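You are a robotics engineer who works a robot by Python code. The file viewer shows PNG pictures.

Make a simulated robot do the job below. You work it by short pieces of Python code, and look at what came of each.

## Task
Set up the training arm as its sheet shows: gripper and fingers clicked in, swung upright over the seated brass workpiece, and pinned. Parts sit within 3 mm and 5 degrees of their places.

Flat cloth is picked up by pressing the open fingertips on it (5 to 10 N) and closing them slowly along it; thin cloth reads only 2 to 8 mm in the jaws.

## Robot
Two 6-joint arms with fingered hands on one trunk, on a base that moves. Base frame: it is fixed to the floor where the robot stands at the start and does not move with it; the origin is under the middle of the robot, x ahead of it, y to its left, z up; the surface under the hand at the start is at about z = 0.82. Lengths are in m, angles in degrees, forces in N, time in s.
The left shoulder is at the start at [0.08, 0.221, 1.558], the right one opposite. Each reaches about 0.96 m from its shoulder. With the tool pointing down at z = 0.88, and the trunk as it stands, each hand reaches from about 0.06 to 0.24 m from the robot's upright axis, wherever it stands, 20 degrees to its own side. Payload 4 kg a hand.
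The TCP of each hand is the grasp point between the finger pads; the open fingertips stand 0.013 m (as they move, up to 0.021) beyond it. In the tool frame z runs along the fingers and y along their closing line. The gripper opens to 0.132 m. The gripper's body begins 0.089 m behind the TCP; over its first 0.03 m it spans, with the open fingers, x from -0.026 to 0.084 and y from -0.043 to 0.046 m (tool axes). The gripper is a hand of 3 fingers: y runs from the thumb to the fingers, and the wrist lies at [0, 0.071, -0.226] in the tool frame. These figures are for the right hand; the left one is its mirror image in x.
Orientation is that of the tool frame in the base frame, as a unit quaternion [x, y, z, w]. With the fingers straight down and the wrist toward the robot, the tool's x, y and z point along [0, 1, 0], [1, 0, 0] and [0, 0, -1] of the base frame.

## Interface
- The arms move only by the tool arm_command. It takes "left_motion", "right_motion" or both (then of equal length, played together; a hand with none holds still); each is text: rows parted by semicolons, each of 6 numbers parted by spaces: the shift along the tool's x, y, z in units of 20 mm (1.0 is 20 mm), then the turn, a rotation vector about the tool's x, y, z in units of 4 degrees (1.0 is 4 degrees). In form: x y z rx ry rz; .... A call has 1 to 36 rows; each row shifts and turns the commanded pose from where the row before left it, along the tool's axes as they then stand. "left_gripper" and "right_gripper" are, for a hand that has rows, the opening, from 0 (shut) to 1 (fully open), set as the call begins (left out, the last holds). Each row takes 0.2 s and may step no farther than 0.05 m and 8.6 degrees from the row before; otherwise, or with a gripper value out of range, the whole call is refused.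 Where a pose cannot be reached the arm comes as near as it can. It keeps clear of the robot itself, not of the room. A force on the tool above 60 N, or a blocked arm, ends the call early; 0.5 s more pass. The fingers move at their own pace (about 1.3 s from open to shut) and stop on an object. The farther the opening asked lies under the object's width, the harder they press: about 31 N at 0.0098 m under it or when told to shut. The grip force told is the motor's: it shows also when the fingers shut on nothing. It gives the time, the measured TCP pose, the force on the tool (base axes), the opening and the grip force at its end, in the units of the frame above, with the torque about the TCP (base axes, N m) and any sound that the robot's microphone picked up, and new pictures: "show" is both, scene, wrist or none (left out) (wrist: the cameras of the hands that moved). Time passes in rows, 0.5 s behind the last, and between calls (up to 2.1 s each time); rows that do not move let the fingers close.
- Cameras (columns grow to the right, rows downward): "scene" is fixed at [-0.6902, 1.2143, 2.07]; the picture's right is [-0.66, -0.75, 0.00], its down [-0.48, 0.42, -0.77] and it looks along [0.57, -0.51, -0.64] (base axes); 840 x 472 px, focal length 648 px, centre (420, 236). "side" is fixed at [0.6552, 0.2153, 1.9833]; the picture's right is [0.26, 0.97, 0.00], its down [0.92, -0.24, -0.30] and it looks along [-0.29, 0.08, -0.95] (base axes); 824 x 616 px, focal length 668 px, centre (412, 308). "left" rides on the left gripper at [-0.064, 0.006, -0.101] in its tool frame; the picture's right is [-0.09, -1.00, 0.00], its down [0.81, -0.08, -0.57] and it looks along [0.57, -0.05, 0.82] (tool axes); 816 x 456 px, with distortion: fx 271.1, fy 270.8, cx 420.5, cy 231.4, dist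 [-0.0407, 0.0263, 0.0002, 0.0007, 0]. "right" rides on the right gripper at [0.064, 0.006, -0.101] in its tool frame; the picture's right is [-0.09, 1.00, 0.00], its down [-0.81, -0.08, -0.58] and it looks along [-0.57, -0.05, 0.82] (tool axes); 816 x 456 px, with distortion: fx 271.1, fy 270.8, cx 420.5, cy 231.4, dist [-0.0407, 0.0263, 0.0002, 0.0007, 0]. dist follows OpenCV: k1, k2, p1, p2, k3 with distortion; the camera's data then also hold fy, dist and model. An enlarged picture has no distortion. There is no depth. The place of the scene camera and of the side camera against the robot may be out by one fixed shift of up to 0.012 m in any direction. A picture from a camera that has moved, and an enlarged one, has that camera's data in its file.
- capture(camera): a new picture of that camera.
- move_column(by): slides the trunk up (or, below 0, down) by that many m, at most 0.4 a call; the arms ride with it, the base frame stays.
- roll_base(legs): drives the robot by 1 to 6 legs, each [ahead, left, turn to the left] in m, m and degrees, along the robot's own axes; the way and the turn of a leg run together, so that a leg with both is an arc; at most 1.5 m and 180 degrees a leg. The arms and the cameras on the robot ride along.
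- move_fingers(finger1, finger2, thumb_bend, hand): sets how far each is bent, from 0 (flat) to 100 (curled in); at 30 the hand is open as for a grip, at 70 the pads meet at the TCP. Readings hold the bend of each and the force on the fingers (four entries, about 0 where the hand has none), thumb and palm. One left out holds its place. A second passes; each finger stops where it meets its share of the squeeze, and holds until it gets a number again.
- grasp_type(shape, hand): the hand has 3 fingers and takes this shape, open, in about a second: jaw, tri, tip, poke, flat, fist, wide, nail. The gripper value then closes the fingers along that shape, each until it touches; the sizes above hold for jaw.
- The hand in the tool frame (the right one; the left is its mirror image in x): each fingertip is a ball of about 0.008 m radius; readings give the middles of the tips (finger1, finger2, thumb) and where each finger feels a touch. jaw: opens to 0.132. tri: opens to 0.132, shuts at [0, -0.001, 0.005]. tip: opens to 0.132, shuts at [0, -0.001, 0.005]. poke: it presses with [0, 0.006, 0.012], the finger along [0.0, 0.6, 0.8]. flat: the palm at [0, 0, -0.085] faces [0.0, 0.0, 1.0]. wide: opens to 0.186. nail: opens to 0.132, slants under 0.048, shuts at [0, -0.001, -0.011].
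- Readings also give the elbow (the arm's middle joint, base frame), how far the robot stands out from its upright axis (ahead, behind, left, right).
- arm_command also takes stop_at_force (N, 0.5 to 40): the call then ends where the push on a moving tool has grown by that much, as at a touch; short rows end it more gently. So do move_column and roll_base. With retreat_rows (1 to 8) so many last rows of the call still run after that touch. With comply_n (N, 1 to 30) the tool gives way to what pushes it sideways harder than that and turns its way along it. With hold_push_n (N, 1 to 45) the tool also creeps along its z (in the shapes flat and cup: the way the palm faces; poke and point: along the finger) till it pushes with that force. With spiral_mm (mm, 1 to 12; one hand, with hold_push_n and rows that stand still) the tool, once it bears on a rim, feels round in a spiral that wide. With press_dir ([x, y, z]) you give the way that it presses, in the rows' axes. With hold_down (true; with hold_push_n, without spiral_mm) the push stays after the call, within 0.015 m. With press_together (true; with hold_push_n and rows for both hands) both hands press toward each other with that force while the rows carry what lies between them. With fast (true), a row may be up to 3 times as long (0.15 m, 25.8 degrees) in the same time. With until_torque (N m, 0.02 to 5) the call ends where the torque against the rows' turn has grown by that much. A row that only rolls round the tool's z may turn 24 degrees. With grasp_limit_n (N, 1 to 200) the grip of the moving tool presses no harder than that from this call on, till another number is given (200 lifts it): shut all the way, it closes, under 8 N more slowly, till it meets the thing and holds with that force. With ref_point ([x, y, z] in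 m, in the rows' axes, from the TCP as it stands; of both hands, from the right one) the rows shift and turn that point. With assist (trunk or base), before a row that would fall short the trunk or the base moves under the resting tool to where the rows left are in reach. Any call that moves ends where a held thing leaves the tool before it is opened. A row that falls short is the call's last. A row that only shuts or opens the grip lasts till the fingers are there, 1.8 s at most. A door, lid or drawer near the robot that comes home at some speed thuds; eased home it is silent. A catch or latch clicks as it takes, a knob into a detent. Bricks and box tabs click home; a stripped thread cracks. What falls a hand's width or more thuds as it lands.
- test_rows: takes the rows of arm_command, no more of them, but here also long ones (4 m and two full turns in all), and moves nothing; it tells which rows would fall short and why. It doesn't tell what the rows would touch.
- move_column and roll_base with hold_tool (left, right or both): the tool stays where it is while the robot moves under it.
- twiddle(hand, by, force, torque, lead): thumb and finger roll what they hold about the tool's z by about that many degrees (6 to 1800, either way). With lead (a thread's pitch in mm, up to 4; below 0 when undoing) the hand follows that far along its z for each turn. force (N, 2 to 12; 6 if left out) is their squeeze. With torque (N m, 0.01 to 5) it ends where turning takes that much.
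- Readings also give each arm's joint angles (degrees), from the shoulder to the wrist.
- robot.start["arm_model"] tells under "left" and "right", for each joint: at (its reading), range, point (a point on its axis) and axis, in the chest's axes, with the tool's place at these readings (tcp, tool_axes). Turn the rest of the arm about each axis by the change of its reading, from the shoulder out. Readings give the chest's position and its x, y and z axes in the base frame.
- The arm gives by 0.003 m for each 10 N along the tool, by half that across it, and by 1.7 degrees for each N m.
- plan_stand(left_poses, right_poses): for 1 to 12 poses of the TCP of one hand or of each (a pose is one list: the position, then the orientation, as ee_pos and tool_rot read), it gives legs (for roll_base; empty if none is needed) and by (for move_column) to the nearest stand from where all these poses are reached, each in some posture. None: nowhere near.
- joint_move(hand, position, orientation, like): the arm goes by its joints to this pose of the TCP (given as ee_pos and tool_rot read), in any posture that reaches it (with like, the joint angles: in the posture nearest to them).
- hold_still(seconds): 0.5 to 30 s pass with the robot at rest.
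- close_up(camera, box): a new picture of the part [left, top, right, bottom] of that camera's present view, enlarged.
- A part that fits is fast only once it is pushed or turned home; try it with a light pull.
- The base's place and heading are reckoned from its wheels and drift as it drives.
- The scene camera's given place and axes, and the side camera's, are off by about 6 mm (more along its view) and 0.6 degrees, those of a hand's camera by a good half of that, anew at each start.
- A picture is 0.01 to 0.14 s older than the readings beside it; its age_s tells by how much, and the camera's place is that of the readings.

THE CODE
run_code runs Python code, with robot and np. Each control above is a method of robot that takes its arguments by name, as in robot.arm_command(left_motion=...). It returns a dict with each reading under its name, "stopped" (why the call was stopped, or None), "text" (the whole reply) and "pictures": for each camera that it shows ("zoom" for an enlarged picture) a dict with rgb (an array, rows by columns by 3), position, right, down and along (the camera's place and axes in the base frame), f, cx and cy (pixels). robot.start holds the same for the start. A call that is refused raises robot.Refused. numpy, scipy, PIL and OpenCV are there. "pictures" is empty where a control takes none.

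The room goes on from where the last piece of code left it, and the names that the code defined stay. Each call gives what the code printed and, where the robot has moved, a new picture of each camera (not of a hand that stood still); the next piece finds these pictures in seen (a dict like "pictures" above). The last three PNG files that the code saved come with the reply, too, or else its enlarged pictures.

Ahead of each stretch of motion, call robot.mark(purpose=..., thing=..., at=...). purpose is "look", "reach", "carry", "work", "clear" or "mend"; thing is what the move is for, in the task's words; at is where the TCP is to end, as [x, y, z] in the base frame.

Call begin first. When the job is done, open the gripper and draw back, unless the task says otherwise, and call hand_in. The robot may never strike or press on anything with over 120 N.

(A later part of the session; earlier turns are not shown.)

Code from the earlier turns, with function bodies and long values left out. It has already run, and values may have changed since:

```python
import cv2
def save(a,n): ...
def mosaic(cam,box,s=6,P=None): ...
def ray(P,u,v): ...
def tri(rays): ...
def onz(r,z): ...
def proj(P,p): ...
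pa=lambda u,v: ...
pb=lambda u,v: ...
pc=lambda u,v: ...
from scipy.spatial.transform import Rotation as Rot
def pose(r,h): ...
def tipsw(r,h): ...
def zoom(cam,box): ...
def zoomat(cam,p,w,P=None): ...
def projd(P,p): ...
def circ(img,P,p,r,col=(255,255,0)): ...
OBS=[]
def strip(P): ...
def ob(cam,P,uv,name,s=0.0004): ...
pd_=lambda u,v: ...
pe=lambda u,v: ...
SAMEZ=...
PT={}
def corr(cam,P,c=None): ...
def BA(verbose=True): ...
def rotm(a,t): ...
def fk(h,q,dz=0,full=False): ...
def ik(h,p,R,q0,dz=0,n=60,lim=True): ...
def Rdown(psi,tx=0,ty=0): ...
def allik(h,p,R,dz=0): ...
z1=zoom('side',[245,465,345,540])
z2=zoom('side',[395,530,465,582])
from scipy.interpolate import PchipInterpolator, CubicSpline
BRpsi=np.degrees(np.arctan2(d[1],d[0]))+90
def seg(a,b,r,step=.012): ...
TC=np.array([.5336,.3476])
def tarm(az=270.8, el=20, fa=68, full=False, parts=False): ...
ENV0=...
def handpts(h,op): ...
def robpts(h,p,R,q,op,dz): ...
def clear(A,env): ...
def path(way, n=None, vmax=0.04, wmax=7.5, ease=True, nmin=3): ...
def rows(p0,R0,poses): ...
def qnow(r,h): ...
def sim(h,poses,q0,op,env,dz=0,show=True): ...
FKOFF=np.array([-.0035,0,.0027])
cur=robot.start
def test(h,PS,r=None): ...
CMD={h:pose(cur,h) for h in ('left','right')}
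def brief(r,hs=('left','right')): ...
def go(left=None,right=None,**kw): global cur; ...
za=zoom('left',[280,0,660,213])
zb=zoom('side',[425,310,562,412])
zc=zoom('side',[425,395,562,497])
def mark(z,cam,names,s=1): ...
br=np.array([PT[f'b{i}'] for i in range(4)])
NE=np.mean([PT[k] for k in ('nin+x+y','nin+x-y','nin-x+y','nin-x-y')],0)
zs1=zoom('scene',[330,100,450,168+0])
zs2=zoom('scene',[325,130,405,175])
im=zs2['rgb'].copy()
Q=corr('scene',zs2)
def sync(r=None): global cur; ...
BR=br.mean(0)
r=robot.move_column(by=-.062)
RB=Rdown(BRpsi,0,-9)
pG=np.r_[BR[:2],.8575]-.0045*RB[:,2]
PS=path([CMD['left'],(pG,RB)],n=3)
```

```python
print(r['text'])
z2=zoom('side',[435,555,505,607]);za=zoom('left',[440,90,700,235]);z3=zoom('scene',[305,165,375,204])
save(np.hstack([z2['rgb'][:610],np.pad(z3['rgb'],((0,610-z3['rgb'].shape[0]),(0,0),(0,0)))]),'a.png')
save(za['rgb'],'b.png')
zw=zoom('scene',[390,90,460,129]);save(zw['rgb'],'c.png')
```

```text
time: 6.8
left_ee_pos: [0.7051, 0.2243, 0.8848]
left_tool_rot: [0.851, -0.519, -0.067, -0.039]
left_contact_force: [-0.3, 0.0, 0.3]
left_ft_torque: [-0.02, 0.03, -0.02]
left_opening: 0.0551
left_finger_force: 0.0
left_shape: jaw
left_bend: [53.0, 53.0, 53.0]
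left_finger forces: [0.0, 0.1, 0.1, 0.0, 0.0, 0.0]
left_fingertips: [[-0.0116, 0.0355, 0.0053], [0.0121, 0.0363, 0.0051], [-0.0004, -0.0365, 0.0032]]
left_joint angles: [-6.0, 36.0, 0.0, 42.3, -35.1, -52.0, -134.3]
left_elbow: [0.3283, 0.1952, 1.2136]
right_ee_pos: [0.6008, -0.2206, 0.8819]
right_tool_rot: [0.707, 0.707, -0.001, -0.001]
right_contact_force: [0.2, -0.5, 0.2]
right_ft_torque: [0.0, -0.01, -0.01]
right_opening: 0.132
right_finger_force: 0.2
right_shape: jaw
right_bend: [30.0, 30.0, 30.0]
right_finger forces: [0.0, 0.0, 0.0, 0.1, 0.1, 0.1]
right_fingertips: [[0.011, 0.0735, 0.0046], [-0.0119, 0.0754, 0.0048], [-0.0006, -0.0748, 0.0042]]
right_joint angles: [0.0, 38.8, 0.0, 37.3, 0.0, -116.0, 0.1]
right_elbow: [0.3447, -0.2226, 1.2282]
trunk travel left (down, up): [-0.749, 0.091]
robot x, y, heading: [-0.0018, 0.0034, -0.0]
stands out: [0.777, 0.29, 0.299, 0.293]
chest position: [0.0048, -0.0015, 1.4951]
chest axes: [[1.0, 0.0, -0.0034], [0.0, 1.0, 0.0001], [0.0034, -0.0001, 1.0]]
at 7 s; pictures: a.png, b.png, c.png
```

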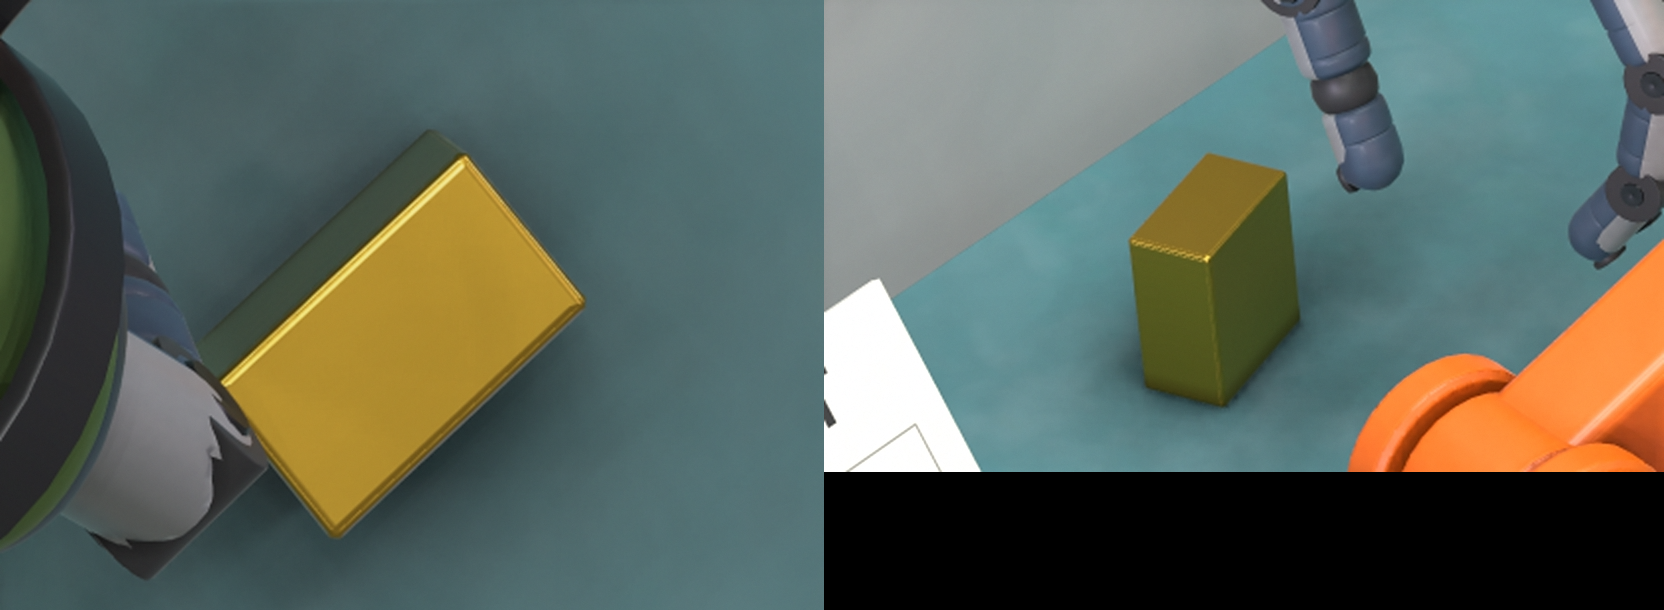

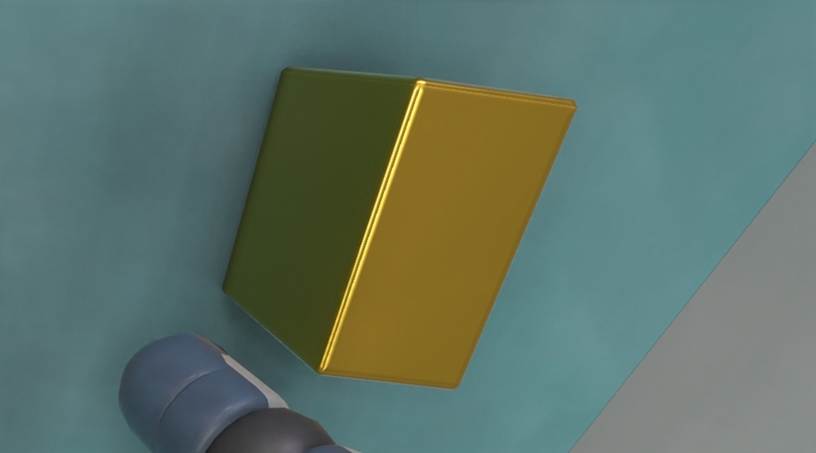

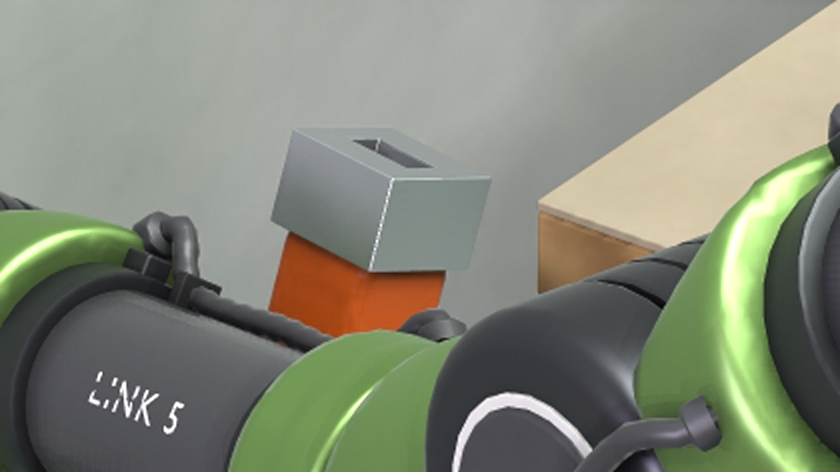

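```python
for i,(a,b,c) in enumerate(zip(((464,153),(586,302),(336,540),(218,387)),((1208,262),(1129,241),(1209,153),(1286,173)),((418,79),(577,101),(458,389),(319,373)))):
    ob('side',z2,a,f'c{i}',.0004 if i<3 else .001);ob('scene',z3,(b[0]-824,b[1]),f'c{i}',.0005);ob('left',za,c,f'c{i}',.0004)
SAMEZ.append(['c0','c1','c2','c3'])
for k,a,b in (('w+x+y',(293,129),(389,372)),('w+x-y',(393,128),(182,438)),('w-x-y',(492,177),(132,197)),('w-x+y',(392,178),(338,127)),('wl+x+y',(271,220),(468,358)),('wl-x+y',(369,271),(415,121)),
  ('s+x+y',(350,140),(309,345)),('s+x-y',(380,139),(242,367)),('s-x-y',(436,167),(210,221)),('s-x+y',(405,168),(277,199))):
    ob('scene',zw,a,k,.0003);ob('side',z1,b,k,.0003)
BA()
br=np.array([PT[f'c{i}'] for i in range(4)]);BR=br.mean(0);d=br[0]-br[3]+br[1]-br[2];BRpsi=np.degrees(np.arctan2(d[1],d[0]))+90;print(br,BR,BRpsi)
for k in PT:
    if k[0] in 'ws' and k[1]!='c': print(k,PT[k])
RB=Rdown(BRpsi,0,-9);pG=np.r_[BR[:2],.8575]-.0045*RB[:,2]
for dz in (-.062,-.1,-.13,-.16,-.2): print(dz,[q.round() for q in allik('left',pG+FKOFF,RB,dz)])
```

```text
scene [-0.08 -0.04  0.21] [  2.4   6.1 -13.7]
side [ 0.12  0.   -0.18] [ 0.6 -5.4  3.8]
left [ 0.02  0.08 -0.03] [ 0.5  2.5 -1. ]
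right [-0.08 -0.13 -0.47] [ 0.5  1.8 -8.6]
rms 0.00046328417227828344
   scene nest-x-y 2.8
   scene lug-x-y 1.98
   scene tip0left0 1.17
   side tip0right2 1.15
   scene tip0left1 1.09
   scene tip0right0 1.04
[[0.7407 0.295  0.8692]
 [0.7622 0.3053 0.8692]
 [0.7815 0.2654 0.8692]
 [0.76   0.2552 0.8692]] [0.7611 0.2803 0.8692] 205.89866616595788
s+x+y [0.5943 0.0726 1.1495]
s+x-y [0.5947 0.062  1.1459]
s-x+y [0.5733 0.0726 1.1503]
s-x-y [0.5736 0.0619 1.1466]
w+x+y [0.6015 0.0842 1.1539]
w+x-y [0.602  0.051  1.1421]
w-x+y [0.5658 0.0838 1.1545]
w-x-y [0.5666 0.0502 1.1423]
wl+x+y [0.6011 0.0923 1.1319]
wl-x+y [0.5657 0.0915 1.132 ]
-0.062 []
-0.1 []
-0.13 [array([  -0.,   50.,   24.,  -34.,  -45., -139.]), array([ -0.,  50.,  24., 146.,  45.,  41.])]
-0.16 [array([  -0.,   46.,   38.,  -30.,  -53., -145.]), array([ -0.,  46.,  38., 150.,  53.,  35.])]
-0.2 [array([  -0.,   44.,   48.,  -27.,  -60., -150.]), array([ -0.,  44.,  48., 153.,  60.,  30.])]
at 7 s; pictures: none, as the robot has not moved
```

```python
WC=np.mean([PT[k] for k in ('w+x+y','w+x-y','w-x+y','w-x-y')],0);SCn=np.mean([PT[k] for k in ('s+x+y','s+x-y','s-x+y','s-x-y')],0)
ex=PT['w+x+y']-PT['w-x+y']+PT['w+x-y']-PT['w-x-y'];ey=PT['w+x+y']-PT['w+x-y']+PT['w-x+y']-PT['w-x-y']
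print(WC,SCn,ex/np.linalg.norm(ex),ey/np.linalg.norm(ey),np.degrees(np.arcsin(ey[2]/np.linalg.norm(ey))))
GC=(PT['ghole+y']+PT['ghole-y'])/2;d=PT['tray+x+y']-PT['tray+x-y'];Gaz=np.degrees(np.arctan2(d[1],d[0]));print(GC,Gaz,PT['ghole+y']-PT['ghole-y'])
AZ=270.8;LF=.138
def tiltR(az,a): # turn about the elbow axis so that up leans toward heading az by a
    u=np.array([np.cos(np.radians(az)),np.sin(np.radians(az)),0]);return Rot.from_rotvec(np.cross([0,0,1.],u)*np.radians(a)).as_matrix()
TL=tiltR(AZ,20);fdir=TL@[0,0,1.];print(fdir)
def ikn(h,p,R,q0,dz):
    q,e=ik(h,p+FKOFF,R,q0,dz,lim=False);return q.round().astype(int).tolist(),round(e*1000,1)
for dz in (0,.029):
  for ty in (-20,-10,0,10,20):
    print(dz,ty,'A',ikn('right',np.r_[GC[:2],.88],Rdown(11.5,0,ty),[-30,10,70,-20,-110,-30],dz),ikn('right',WC+fdir*.07,TL@Rdown(-89.2,0,ty),[-24,32,87,37,-99,125],dz),
      'B',ikn('right',np.r_[GC[:2],.88],Rdown(191.5,0,ty),[-46,-12,95,-28,-51,-133],dz),ikn('right',WC+fdir*.07,TL@Rdown(90.8,0,ty),[-40,40,80,-40,-110,-80],dz))
for psi in (-60,-90,-120,-140):
    print(psi,ikn('right',PT['f1top'],Rdown(psi),[-14,-12,95,40,-76,96],0),ikn('right',WC+fdir*.13,TL@Rdown(psi),[-24,32,87,37,-99,125],0))
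```

```text
[0.584  0.0673 1.1482] [0.584  0.0673 1.1481] [ 0.9998  0.0182 -0.0109] [-0.0183  0.9406  0.339 ] 19.814334520312922
[0.3488 0.0048 0.903 ] 101.47794510748705 [-0.012   0.0589 -0.    ]
[ 0.0048 -0.342   0.9397]
0 -20 A ([-45, 13, 65, 9, -121, 42], np.float64(0.0)) ([-12, 39, 74, 67, -105, 130], np.float64(0.0)) B ([-33, -18, 98, 1, -36, -152], np.float64(0.0)) ([-31, 28, 102, -32, -123, -69], np.float64(0.0))
0 -10 A ([-40, 9, 72, 13, -120, 35], np.float64(0.0)) ([-13, 34, 86, 63, -101, 128], np.float64(0.0)) B ([-40, -16, 98, -16, -44, -140], np.float64(0.0)) ([-29, 33, 96, -28, -128, -74], np.float64(0.0))
0 0 A ([-36, 6, 76, 17, -119, 27], np.float64(0.0)) ([-13, 28, 95, 58, -97, 125], np.float64(0.0)) B ([-47, -13, 96, -28, -53, -133], np.float64(0.0)) ([-27, 38, 87, -24, -132, -79], np.float64(0.0))
0 10 A ([-30, 4, 78, 22, -117, 19], np.float64(0.0)) ([-15, 23, 103, 54, -91, 121], np.float64(0.0)) B ([-53, -9, 92, -37, -61, -131], np.float64(0.0)) ([-25, 43, 77, -21, -134, -84], np.float64(0.0))
0 20 A ([-25, 3, 78, 27, -116, 10], np.float64(0.0)) ([-16, 18, 110, 49, -84, 117], np.float64(0.0)) B ([-58, -5, 86, -44, -69, -129], np.float64(0.0)) ([-24, 48, 65, -19, -135, -88], np.float64(0.0))
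0.029 -20 A ([-45, 15, 57, 8, -115, 41], np.float64(0.0)) ([-12, 38, 72, 66, -104, 126], np.float64(0.0)) B ([-33, -16, 92, 1, -31, -153], np.float64(0.0)) ([-31, 26, 100, -31, -120, -66], np.float64(0.0))
0.029 -10 A ([-40, 11, 65, 12, -115, 34], np.float64(0.0)) ([-13, 32, 83, 62, -100, 124], np.float64(0.0)) B ([-40, -15, 92, -18, -39, -138], np.float64(0.0)) ([-29, 31, 94, -27, -125, -72], np.float64(0.0))
0.029 0 A ([-36, 8, 70, 17, -114, 26], np.float64(0.0)) ([-13, 26, 93, 58, -95, 121], np.float64(0.0)) B ([-47, -12, 90, -30, -48, -130], np.float64(0.0)) ([-27, 36, 86, -23, -128, -77], np.float64(0.0))
0.029 10 A ([-30, 5, 72, 21, -112, 17], np.float64(0.0)) ([-15, 21, 101, 54, -89, 118], np.float64(0.0)) B ([-53, -8, 86, -39, -57, -127], np.float64(0.0)) ([-25, 41, 76, -20, -131, -82], np.float64(0.0))
0.029 20 A ([-25, 4, 71, 26, -111, 8], np.float64(0.0)) ([-16, 15, 108, 49, -81, 113], np.float64(0.0)) B ([-58, -3, 80, -45, -65, -126], np.float64(0.0)) ([-24, 47, 63, -18, -132, -86], np.float64(0.0))
-60 ([-14, -7, 93, 39, -97, 75], np.float64(0.0)) ([-11, 37, 91, 69, -117, 109], np.float64(0.0))
-90 ([-14, -13, 98, 40, -77, 98], np.float64(0.0)) ([-11, 32, 99, 60, -102, 132], np.float64(0.0))
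-120 ([-18, -17, 102, 31, -57, 127], np.float64(0.0)) ([-13, 29, 107, 44, -92, 157], np.float64(0.0))
-140 ([-23, -19, 103, 15, -46, 156], np.float64(0.0)) ([-15, 27, 110, 30, -90, 175], np.float64(0.0))
at 7 s; pictures: none, as the robot has not moved
```

```python
def handpts(h,op):
    s=1 if h=='right' else -1;t=op/2+.008;k=.062+op*.03;m=t+(.017 if op<.08 else .004)
    o=[seg([0,0,-.125],[0,.005,-.13],.046),seg([0,0,-.14],[0,.071,-.226],.038),seg([-.01,.071,-.226],[.01,.071,-.226],.047),seg([s*.04,.006,-.11],[s*.07,.006,-.108],.02)]
    for x,sg in ((.012,1),(-.012,1),(0,-1)):
        o+=[seg([x,sg*.032,-.095],[x,sg*k,-.045],.012),seg([x,sg*k,-.045],[x,sg*m,-.015],.011),seg([x,sg*m,-.015],[x,sg*t,.005],.009)]
    return np.vstack(o)
def robpts(h,p,R,q,op,dz):
    H=handpts(h,op);H=np.c_[H[:,:3]@R.T+p,H[:,3]]
    pts=fk(h,q,dz,True)[2]
    return np.vstack([H,seg(pts[1],pts[2],.06,.03),seg(pts[2],pts[4],.046,.02)])
TC=TC+(PT['lockhole']-np.array([.5193,.4171,.8805]))[:2];print(TC)
env={**ENV0,**tarm(fa=70),'brass':seg(np.r_[BR[:2],.85]+.011*Rdown(BRpsi)[:,0],np.r_[BR[:2],.85]-.011*Rdown(BRpsi)[:,0],.021)}
RB=Rdown(BRpsi,0,-9);pG=np.r_[BR[:2],.8575]-.0045*RB[:,2]
p0,R0=CMD['left']
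PL=path([(p0,R0),(p0*.65+pG*.35+[0,0,.05],Rdown(BRpsi+1,0,-9)),(pG+[0,0,.085],RB)],n=7)
PR=path([CMD['right'],(np.array([.49,-.11,.985]),Rdown(-15,-20,10))],n=7)
QL=sim('left',PL,qnow(cur,'left'),.055,env,dz=-.062);sim('left',[(pG,RB)],QL[-1],.055,{k:v for k,v in env.items() if k!='brass'},dz=-.147)
QR=sim('right',PR,qnow(cur,'right'),.06,env,dz=-.062);sim('right',[(PR[-1][0]-[0,0,.085],PR[-1][1])],QR[-1],.06,env,dz=-.147)
print(robot.test_rows(left_motion=rows(*CMD['left'],PL),right_motion=rows(*CMD['right'],PR))['text'])
```

```text
[0.5344 0.3484]
0 [0.707 0.226 0.892] [  -6   36   44  -34  -53 -136] err 0.0 brass 23
1 [0.712 0.231 0.905] [  -5   36   46  -33  -55 -138] err 0.0 brass 30
2 [0.721 0.24  0.922] [  -4   37   47  -32  -56 -140] err 0.0 brass 40
3 [0.732 0.251 0.934] [  -3   39   45  -31  -55 -142] err 0.0 brass 49
4 [0.746 0.264 0.942] [  -2   42   41  -31  -53 -143] err 0.0 brass 58
5 [0.756 0.275 0.946] [  -1   45   36  -31  -51 -143] err 0.0 brass 66
6 [0.761 0.28  0.947] [   0   47   33  -31  -50 -143] err 0.0 brass 67
0 [0.761 0.28  0.862] [   0   47   33  -31  -50 -143] err 0.0 table 25
0 [ 0.593 -0.213  0.889] [   0   35   46    1 -115    1] err 31.4 table 53
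1 [ 0.577 -0.197  0.904] [  -1   28   62    5 -115    5] err 65.1 table 65
2 [ 0.556 -0.176  0.924] [  -3   20   77    9 -115   11] err 88.3 table 83
3 [ 0.535 -0.155  0.943] [  -5   14   89   13 -115   17] err 96.0 table 100
4 [ 0.513 -0.133  0.963] [  -7    9   99   17 -115   23] err 92.2 f2 93
5 [ 0.497 -0.117  0.978] [ -10    6  106   19 -115   28] err 83.2 f2 94
6 [ 0.49  -0.11   0.985] [ -11    4  109   20 -115   31] err 77.6 f2 97
0 [ 0.49 -0.11  0.9 ] [ -11    4  109   20 -115   31] err 77.6 f2 42
right hand would fall short: row 1, 2, 3, 4, 5, 6, 7 (row 1: joint 5 at its end (1 is at the shoulder); short by 0.013 m and 2.0 degrees; no clear posture reaches the last pose from here; it does with the base -0.2 m ahead and 0.0 to the left; it does with the tool turned by [8.0, -13.0, 2.0] degrees about the base axes; with assist the robot looks for a place from which the rows are in reach)
left fingertips at the last pose, as now bent (base frame): [[0.722, 0.275, 0.944], [0.732, 0.254, 0.94], [0.793, 0.296, 0.943]]
right fingertips at the last pose, as now bent (base frame): [[0.559, -0.116, 1.007], [0.554, -0.139, 1.004], [0.421, -0.092, 0.955]]
at 7 s; pictures: scene, side
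```

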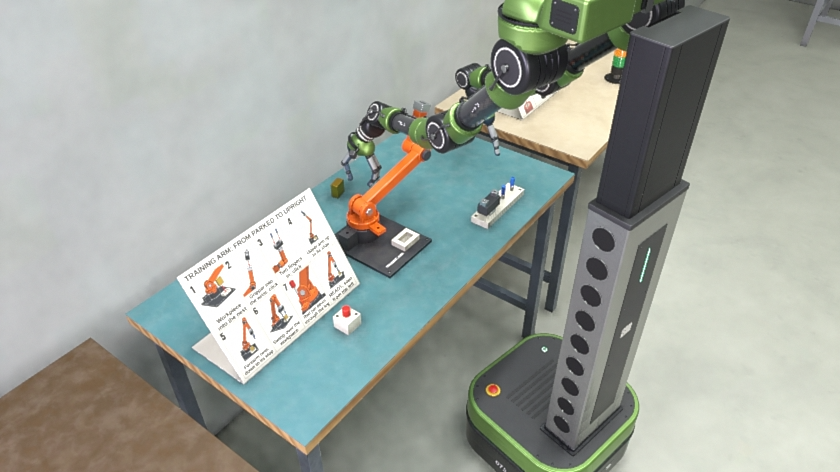

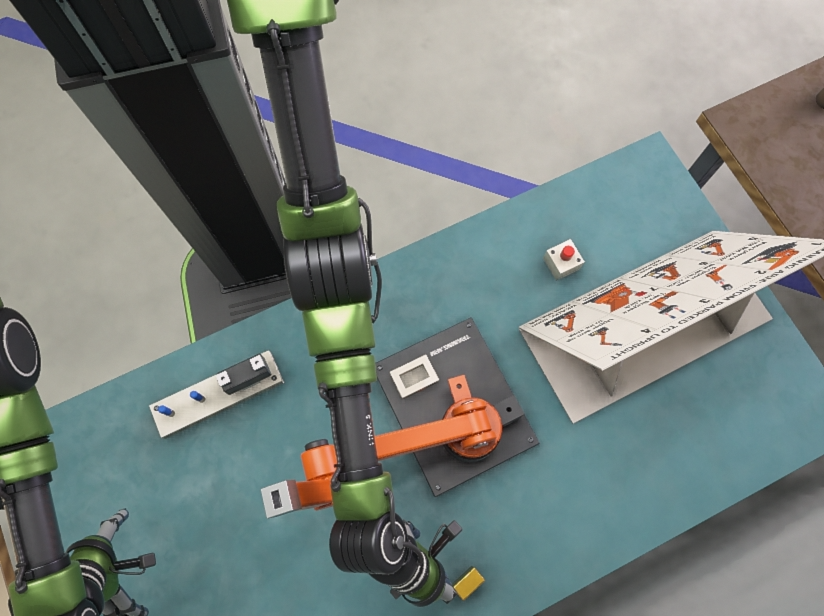

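```python
def best(h,p,R,dz):
    out=[]
    for q4 in (-40,40):
        for q6 in (-120,0,120):
            q,e=ik(h,p+FKOFF,R,[0,30,60,q4,-80,q6],dz,n=50,lim=False)
            q=(q+180)%360-180
            if e<1e-3 and q[4]<0 and q[2]>0 and abs(q[0])<107: return q.round().astype(int).tolist()
for h in ('left','right'):
  for a,b in ((11.5,90.8),(11.5,-89.2),(191.5,-89.2),(191.5,90.8)):
    for ty in (-30,-15,0,15,30):
        print(h,a,b,ty,best(h,np.r_[GC[:2],.88],Rdown(a,0,ty),.029),best(h,WC+fdir*.07,TL@Rdown(b,0,ty),.029))
```

```text
left 11.5 90.8 -30 [-16, -4, 78, 41, -101, 15] [-25, 16, 113, 10, -98, 104]
left 11.5 90.8 -15 [-24, -1, 79, 33, -104, 30] [-23, 24, 104, 15, -108, 113]
left 11.5 90.8 0 [-31, 4, 74, 27, -108, 44] [-21, 32, 92, 21, -115, 122]
left 11.5 90.8 15 [-37, 12, 63, 22, -111, 55] [-18, 40, 78, 27, -119, 130]
left 11.5 90.8 30 [-41, 23, 42, 17, -110, 63] [-16, 47, 60, 33, -119, 136]
left 11.5 -89.2 -30 [-16, -4, 78, 41, -101, 15] [-27, 66, 14, -47, -130, -83]
left 11.5 -89.2 -15 [-24, -1, 79, 33, -104, 30] [-30, 48, 54, -62, -133, -95]
left 11.5 -89.2 0 [-31, 4, 74, 27, -108, 44] [-33, 39, 72, -67, -128, -94]
left 11.5 -89.2 15 [-37, 12, 63, 22, -111, 55] [-36, 30, 85, -71, -121, -88]
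left 11.5 -89.2 30 [-41, 23, 42, 17, -110, 63] [-39, 22, 94, -74, -113, -79]
left 191.5 -89.2 -30 [-57, 9, 63, -48, -85, -112] [-27, 66, 14, -47, -130, -83]
left 191.5 -89.2 -15 [-54, -1, 79, -43, -76, -109] [-30, 48, 54, -62, -133, -95]
left 191.5 -89.2 0 [-50, -10, 88, -39, -63, -106] [-33, 39, 72, -67, -128, -94]
left 191.5 -89.2 15 [-43, -16, 93, -35, -46, -102] [-36, 30, 85, -71, -121, -88]
left 191.5 -89.2 30 [-35, -21, 92, -27, -26, -104] [-39, 22, 94, -74, -113, -79]
left 191.5 90.8 -30 [-57, 9, 63, -48, -85, -112] [-25, 16, 113, 10, -98, 104]
left 191.5 90.8 -15 [-54, -1, 79, -43, -76, -109] [-23, 24, 104, 15, -108, 113]
left 191.5 90.8 0 [-50, -10, 88, -39, -63, -106] [-21, 32, 92, 21, -115, 122]
left 191.5 90.8 15 [-43, -16, 93, -35, -46, -102] [-18, 40, 78, 27, -119, 130]
left 191.5 90.8 30 [-35, -21, 92, -27, -26, -104] [-16, 47, 60, 33, -119, 136]
right 11.5 90.8 -30 [-48, 22, 44, 5, -114, 48] [-34, 21, 105, -35, -114, -60]
right 11.5 90.8 -15 [-42, 13, 61, 10, -115, 37] [-30, 28, 97, -28, -122, -69]
right 11.5 90.8 0 [-36, 8, 70, 17, -114, 26] [-27, 36, 86, -23, -128, -77]
right 11.5 90.8 15 [-28, 5, 72, 23, -112, 13] [-25, 44, 70, -19, -131, -84]
right 11.5 90.8 30 [-20, 4, 68, 30, -111, -2] [-23, 54, 47, -15, -130, -90]
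right 11.5 -89.2 -30 [-48, 22, 44, 5, -114, 48] [-12, 44, 58, 68, -107, 126]
right 11.5 -89.2 -15 [-42, 13, 61, 10, -115, 37] [-12, 35, 78, 64, -102, 125]
right 11.5 -89.2 0 [-36, 8, 70, 17, -114, 26] [-13, 26, 93, 58, -95, 121]
right 11.5 -89.2 15 [-28, 5, 72, 23, -112, 13] [-15, 18, 105, 52, -85, 116]
right 11.5 -89.2 30 [-20, 4, 68, 30, -111, -2] [-18, 10, 112, 45, -72, 108]
right 191.5 -89.2 -30 [-25, -17, 89, 29, -28, -176] [-12, 44, 58, 68, -107, 126]
right 191.5 -89.2 -15 [-36, -16, 92, -9, -35, -144] [-12, 35, 78, 64, -102, 125]
right 191.5 -89.2 0 [-47, -12, 90, -30, -48, -130] [-13, 26, 93, 58, -95, 121]
right 191.5 -89.2 15 [-55, -6, 83, -42, -61, -126] [-15, 18, 105, 52, -85, 116]
right 191.5 -89.2 30 [-62, 2, 71, -51, -72, -125] [-18, 10, 112, 45, -72, 108]
right 191.5 90.8 -30 [-25, -17, 89, 29, -28, -176] [-34, 21, 105, -35, -114, -60]
right 191.5 90.8 -15 [-36, -16, 92, -9, -35, -144] [-30, 28, 97, -28, -122, -69]
right 191.5 90.8 0 [-47, -12, 90, -30, -48, -130] [-27, 36, 86, -23, -128, -77]
right 191.5 90.8 15 [-55, -6, 83, -42, -61, -126] [-25, 44, 70, -19, -131, -84]
right 191.5 90.8 30 [-62, 2, 71, -51, -72, -125] [-23, 54, 47, -15, -130, -90]
at 7 s; pictures: none, as the robot has not moved
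```

```python
for ty in (15,25):
  for tx in (0,-6,-12):
    print(ty,tx,[[best('right',np.r_[GC[:2],z],Rdown(psi,tx,ty),.029)[4] for psi in (11.5,0,-10,-25)] for z in (.876,.90,.93,.96)])
for p in ([.58,-.2,.96],[.55,-.15,.97],[.5,-.12,.97],[.62,-.22,.96]):
    print(p,[[best('right',np.array(p),Rdown(psi,tx,ty),-.062)[4] for psi,tx,ty in ((0,-20,0),(0,-35,0),(-30,0,0),(-45,0,10),(-60,0,10),(-45,-15,10))]])
```

```text
15 0 [[-111, -107, -103, -95], [-115, -111, -107, -98], [-120, -116, -111, -102], [-125, -120, -115, -106]]
15 -6 [[-107, -103, -98, -90], [-111, -107, -102, -94], [-116, -111, -106, -98], [-120, -116, -111, -102]]
15 -12 [[-102, -98, -93, -86], [-106, -102, -97, -89], [-111, -106, -102, -93], [-116, -111, -106, -98]]
25 0 [[-110, -106, -101, -91], [-114, -110, -104, -94], [-119, -114, -108, -98], [-124, -118, -112, -102]]
25 -6 [[-106, -101, -96, -86], [-110, -105, -100, -90], [-115, -109, -104, -93], [-119, -114, -108, -97]]
25 -12 [[-102, -96, -91, -81], [-105, -100, -94, -84], [-110, -104, -98, -88], [-114, -109, -103, -92]]
[0.58, -0.2, 0.96] [[-125, -111, -130, -123, -115, -116]]
[0.55, -0.15, 0.97] [[-127, -113, -132, -122, -114, -116]]
[0.5, -0.12, 0.97] [[-129, -114, -133, -122, -113, -116]]
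[0.62, -0.22, 0.96] [[-121, -109, -126, -120, -113, -114]]
at 7 s; pictures: none, as the robot has not moved
```

```python
PL=path([(p0,R0),(p0*.65+pG*.35+[0,0,.05],Rdown(BRpsi+1,0,-9)),(pG+[0,0,.085],RB)],n=8)
PR=path([CMD['right'],(np.array([.60,-.20,.972]),Rdown(0,-40,5))],n=8)
QR=sim('right',PR,qnow(cur,'right'),.06,env,dz=-.062);sim('right',[(PR[-1][0]-[0,0,.085],PR[-1][1])],QR[-1],.06,env,dz=-.147)
t=robot.test_rows(left_motion=rows(*CMD['left'],PL),right_motion=rows(*CMD['right'],PR))['text'];print(t)
if 'short' not in t:
    robot.mark(purpose='reach',thing='brass workpiece',at=[round(float(x),4) for x in pG])
    r=go(left=PL,right=PR,right_gripper=.46)
```

```text
0 [ 0.601 -0.219  0.887] [   0   36   44    0 -115    0] err 18.4 table 50
1 [ 0.601 -0.217  0.898] [   0   30   56    1 -115    0] err 30.4 table 58
2 [ 0.601 -0.214  0.912] [   0   25   68    1 -115   -1] err 30.0 table 68
3 [ 0.6   -0.21   0.927] [   0   20   78    2 -115   -1] err 18.9 table 79
4 [ 0.6   -0.207  0.941] [   0   16   86    3 -115   -1] err 0.8 table 90
5 [ 0.6   -0.204  0.956] [   0   12   93    3 -112   -2] err 0.0 table 101
6 [ 0.6   -0.201  0.967] [   0    9   97    4 -108   -2] err 0.0 table 109
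7 [ 0.6   -0.2    0.972] [   0    8   99    4 -107   -2] err 0.0 table 113
0 [ 0.6   -0.2    0.887] [   0    8   99    4 -107   -2] err 0.0 table 28
right hand would fall short: row 1, 2, 3, 4, 5, 6, 7 (row 1: joint 5 at its end (1 is at the shoulder); short by 0.005 m and 2.0 degrees; another posture of the arm reaches the last pose; with assist the robot looks for a place from which the rows are in reach)
left fingertips at the last pose, as now bent (base frame): [[0.722, 0.275, 0.944], [0.732, 0.254, 0.94], [0.793, 0.296, 0.943]]
right fingertips at the last pose, as now bent (base frame): [[0.656, -0.188, 1.017], [0.658, -0.212, 1.015], [0.543, -0.2, 0.921]]
at 7 s; pictures: scene, side
```

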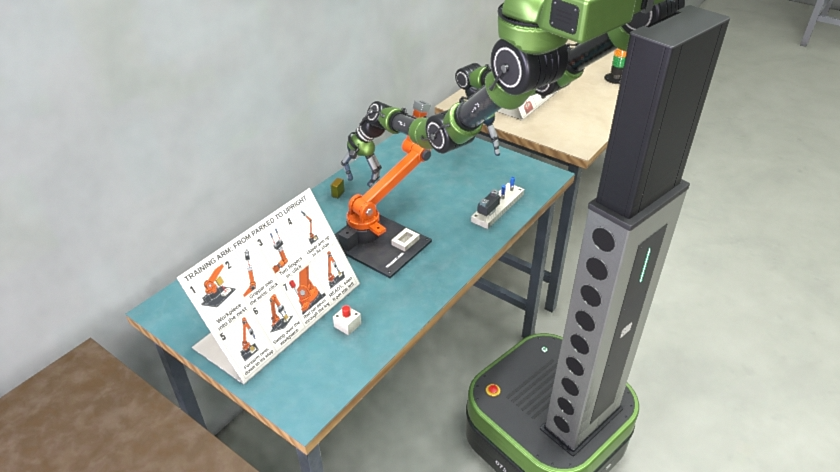

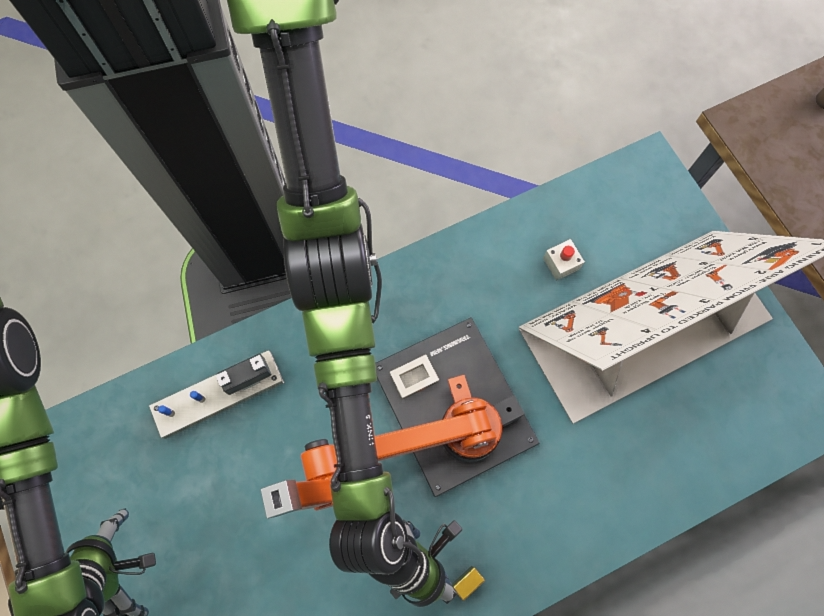

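```python
def jpath(h,qs,dz,n,p0R0=None,pR1=None):
    qs=np.array(qs,float);s=np.r_[0,np.cumsum(np.abs(np.diff(qs,axis=0)).max(1))];f=PchipInterpolator(s,qs)
    p0,R0=p0R0 or CMD[h];a,Ra=fk(h,qs[0],dz);dp0=p0-a;dr0=Rot.from_matrix(R0@Ra.T).as_rotvec()
    if pR1 is None: dp1,dr1=dp0,dr0
    else: b,Rb=fk(h,qs[-1],dz);dp1=pR1[0]-b;dr1=Rot.from_matrix(pR1[1]@Rb.T).as_rotvec()
    v=np.ones(n);v[0]=v[-1]=.35;v[1]=v[-2]=.75;out=[]
    for t in np.cumsum(v)/v.sum():
        p,R=fk(h,f(t*s[-1]),dz);out.append((p+dp0+(dp1-dp0)*t,Rot.from_rotvec(dr0+(dr1-dr0)*t).as_matrix()@R))
    return out
def steps(h,PS):
    a=[CMD[h]]+list(PS);return max(np.linalg.norm(a[i+1][0]-a[i][0]) for i in range(len(PS))),max(np.degrees(Rot.from_matrix(a[i][1].T@a[i+1][1]).magnitude()) for i in range(len(PS)))
PR=jpath('right',[qnow(cur,'right'),[-3,18,80,3,-100,0]],-.062,8);print(steps('right',PR))
QR=sim('right',PR,qnow(cur,'right'),.06,env,dz=-.062);sim('right',[(PR[-1][0]-[0,0,.085],PR[-1][1])],QR[-1],.06,env,dz=-.147)
t=robot.test_rows(left_motion=rows(*CMD['left'],PL),right_motion=rows(*CMD['right'],PR))['text'];print(t)
if 'short' not in t:
    robot.mark(purpose='reach',thing='brass workpiece',at=[round(float(x),4) for x in pG])
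    r=go(left=PL,right=PR,right_gripper=.46)
```

```text
(np.float64(0.018011185425668885), np.float64(6.145502938483658))
0 [ 0.606 -0.218  0.881] [   0   38   39    0 -115    0] err 0.0 table 44
1 [ 0.617 -0.213  0.881] [  -1   36   44    1 -113    0] err 0.0 table 41
2 [ 0.63  -0.207  0.884] [  -1   32   51    1 -111    0] err 0.0 table 40
3 [ 0.641 -0.2    0.891] [  -1   29   58    2 -108    0] err 0.0 table 44
4 [ 0.651 -0.193  0.903] [  -2   25   65    2 -106    0] err 0.0 table 52
5 [ 0.657 -0.186  0.918] [  -2   22   72    3 -103    0] err 0.0 table 64
6 [ 0.66  -0.18   0.932] [  -3   20   77    3 -101    0] err 0.0 table 75
7 [ 0.661 -0.178  0.939] [  -3   18   80    3 -100    0] err 0.0 table 81
0 [ 0.661 -0.178  0.854] [  -3   18   80    3 -100    0] err 0.0 table -4
every row is in reach
left fingertips at the last pose, as now bent (base frame): [[0.722, 0.275, 0.944], [0.732, 0.254, 0.94], [0.793, 0.296, 0.943]]
right fingertips at the last pose, as now bent (base frame): [[0.72, -0.165, 0.981], [0.721, -0.189, 0.98], [0.602, -0.179, 0.89]]
t 10.0 stopped None trunk [-0.749, 0.091]
left [0.7609 0.2795 0.9481] err mm [-0.5 -0.1  1.2] deg [-0.11 -0.28  0.15] F [0.1, -1.1, 0.4] T [-0.01, 0.03, -0.02] op 0.0551 grip 0.1 q [-0.4, 45.8, 0.0, 35.6, -30.5, -50.5, -143.6]
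right [ 0.6584 -0.1788  0.9379] err mm [-3.  -0.7 -1.2] deg [-0.08  0.09  0.11] F [-0.4, 0.1, 0.2] T [0.01, 0.05, 0.01] op 0.0606 grip 0.0 q [-2.9, 17.8, 0.0, 80.6, 3.0, -100.5, -0.3]
  > left joints allow a turn about the tool's z of: [20.0, -10.0]
  > right joints allow a turn about the tool's z of: [170.0, -160.0]
at 10 s; pictures: scene, right, left, side
```

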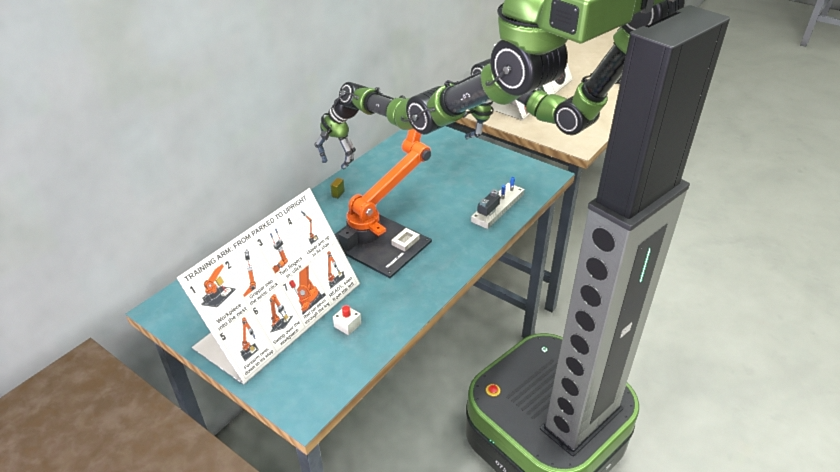

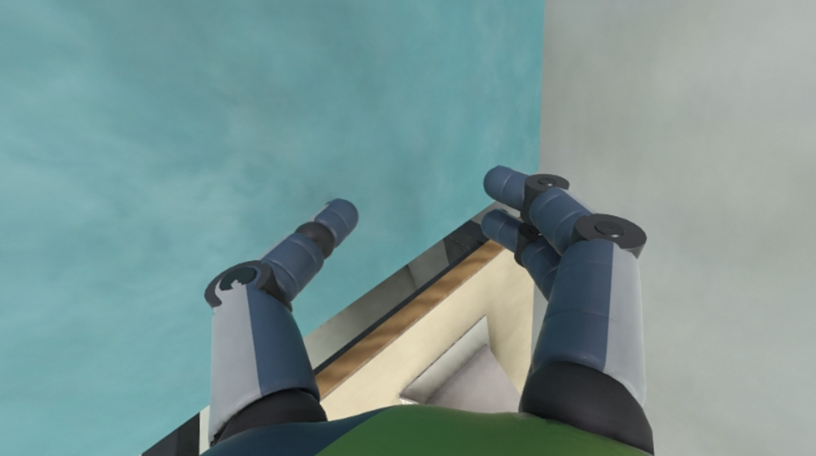

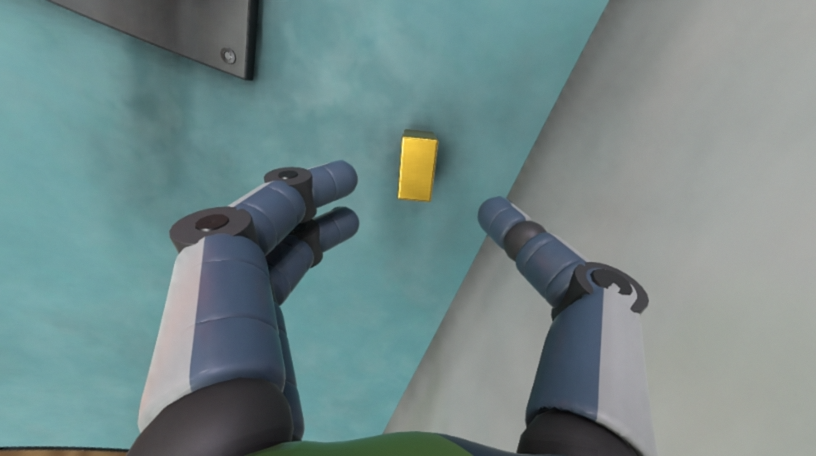

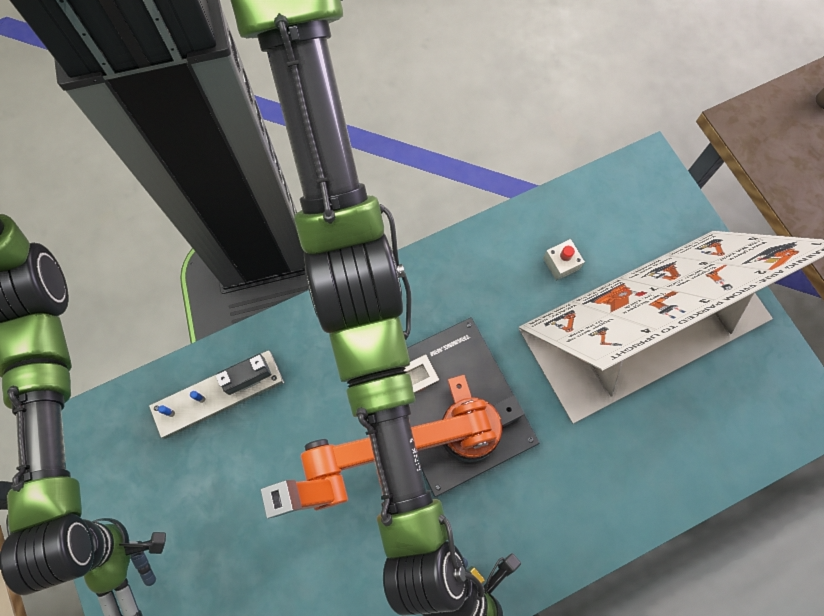

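```python
za=zoom('left',[180,30,520,220]);save(mark(za,'left',['screw+x-y']+list(br),2),'a.png')
r=robot.move_column(by=-.066);sync(r);brief(r)
PS=path([CMD['left'],(pG,RB)],n=3);print(pG,test('left',PS))
zb=zoom('left',[300,110,540,244]);im=mark(zb,'left',list(br),2);save(im,'b.png')
```

```text
screw+x-y [232.5 118. ]
[0.7407 0.295  0.8692] [1067.7  509.8]
[0.7622 0.3053 0.8692] [1233.8  527.1]
[0.7815 0.2654 0.8692] [1199.3  818.1]
[0.76   0.2552 0.8692] [1049.4  804. ]
t 11.5 stopped None trunk [-0.683, 0.157]
left [0.761  0.2807 0.8816] err mm [0. 0. 0.] deg [0. 0. 0.] F [0.3, 0.8, -0.6] T [-0.01, 0.02, 0.01] op 0.0551 grip 0.0 q [-0.4, 45.9, 0.0, 35.3, -30.6, -50.3, -143.5]
right [ 0.6581 -0.178   0.8733] err mm [0. 0. 0.] deg [0. 0. 0.] F [0.2, 0.5, -0.1] T [0.02, 0.01, 0.0] op 0.0606 grip 0.1 q [-2.9, 17.8, 0.0, 80.5, 3.0, -100.4, -0.2]
[0.7614 0.2796 0.8619] every row is in reach
[0.7407 0.295  0.8692] [661.7 316.1]
[0.7622 0.3053 0.8692] [1013.5  351. ]
[0.7815 0.2654 0.8692] [933.5 919.4]
[0.76   0.2552 0.8692] [630.  894.2]
at 12 s; pictures: scene, right, left, side, a.png, b.png
```

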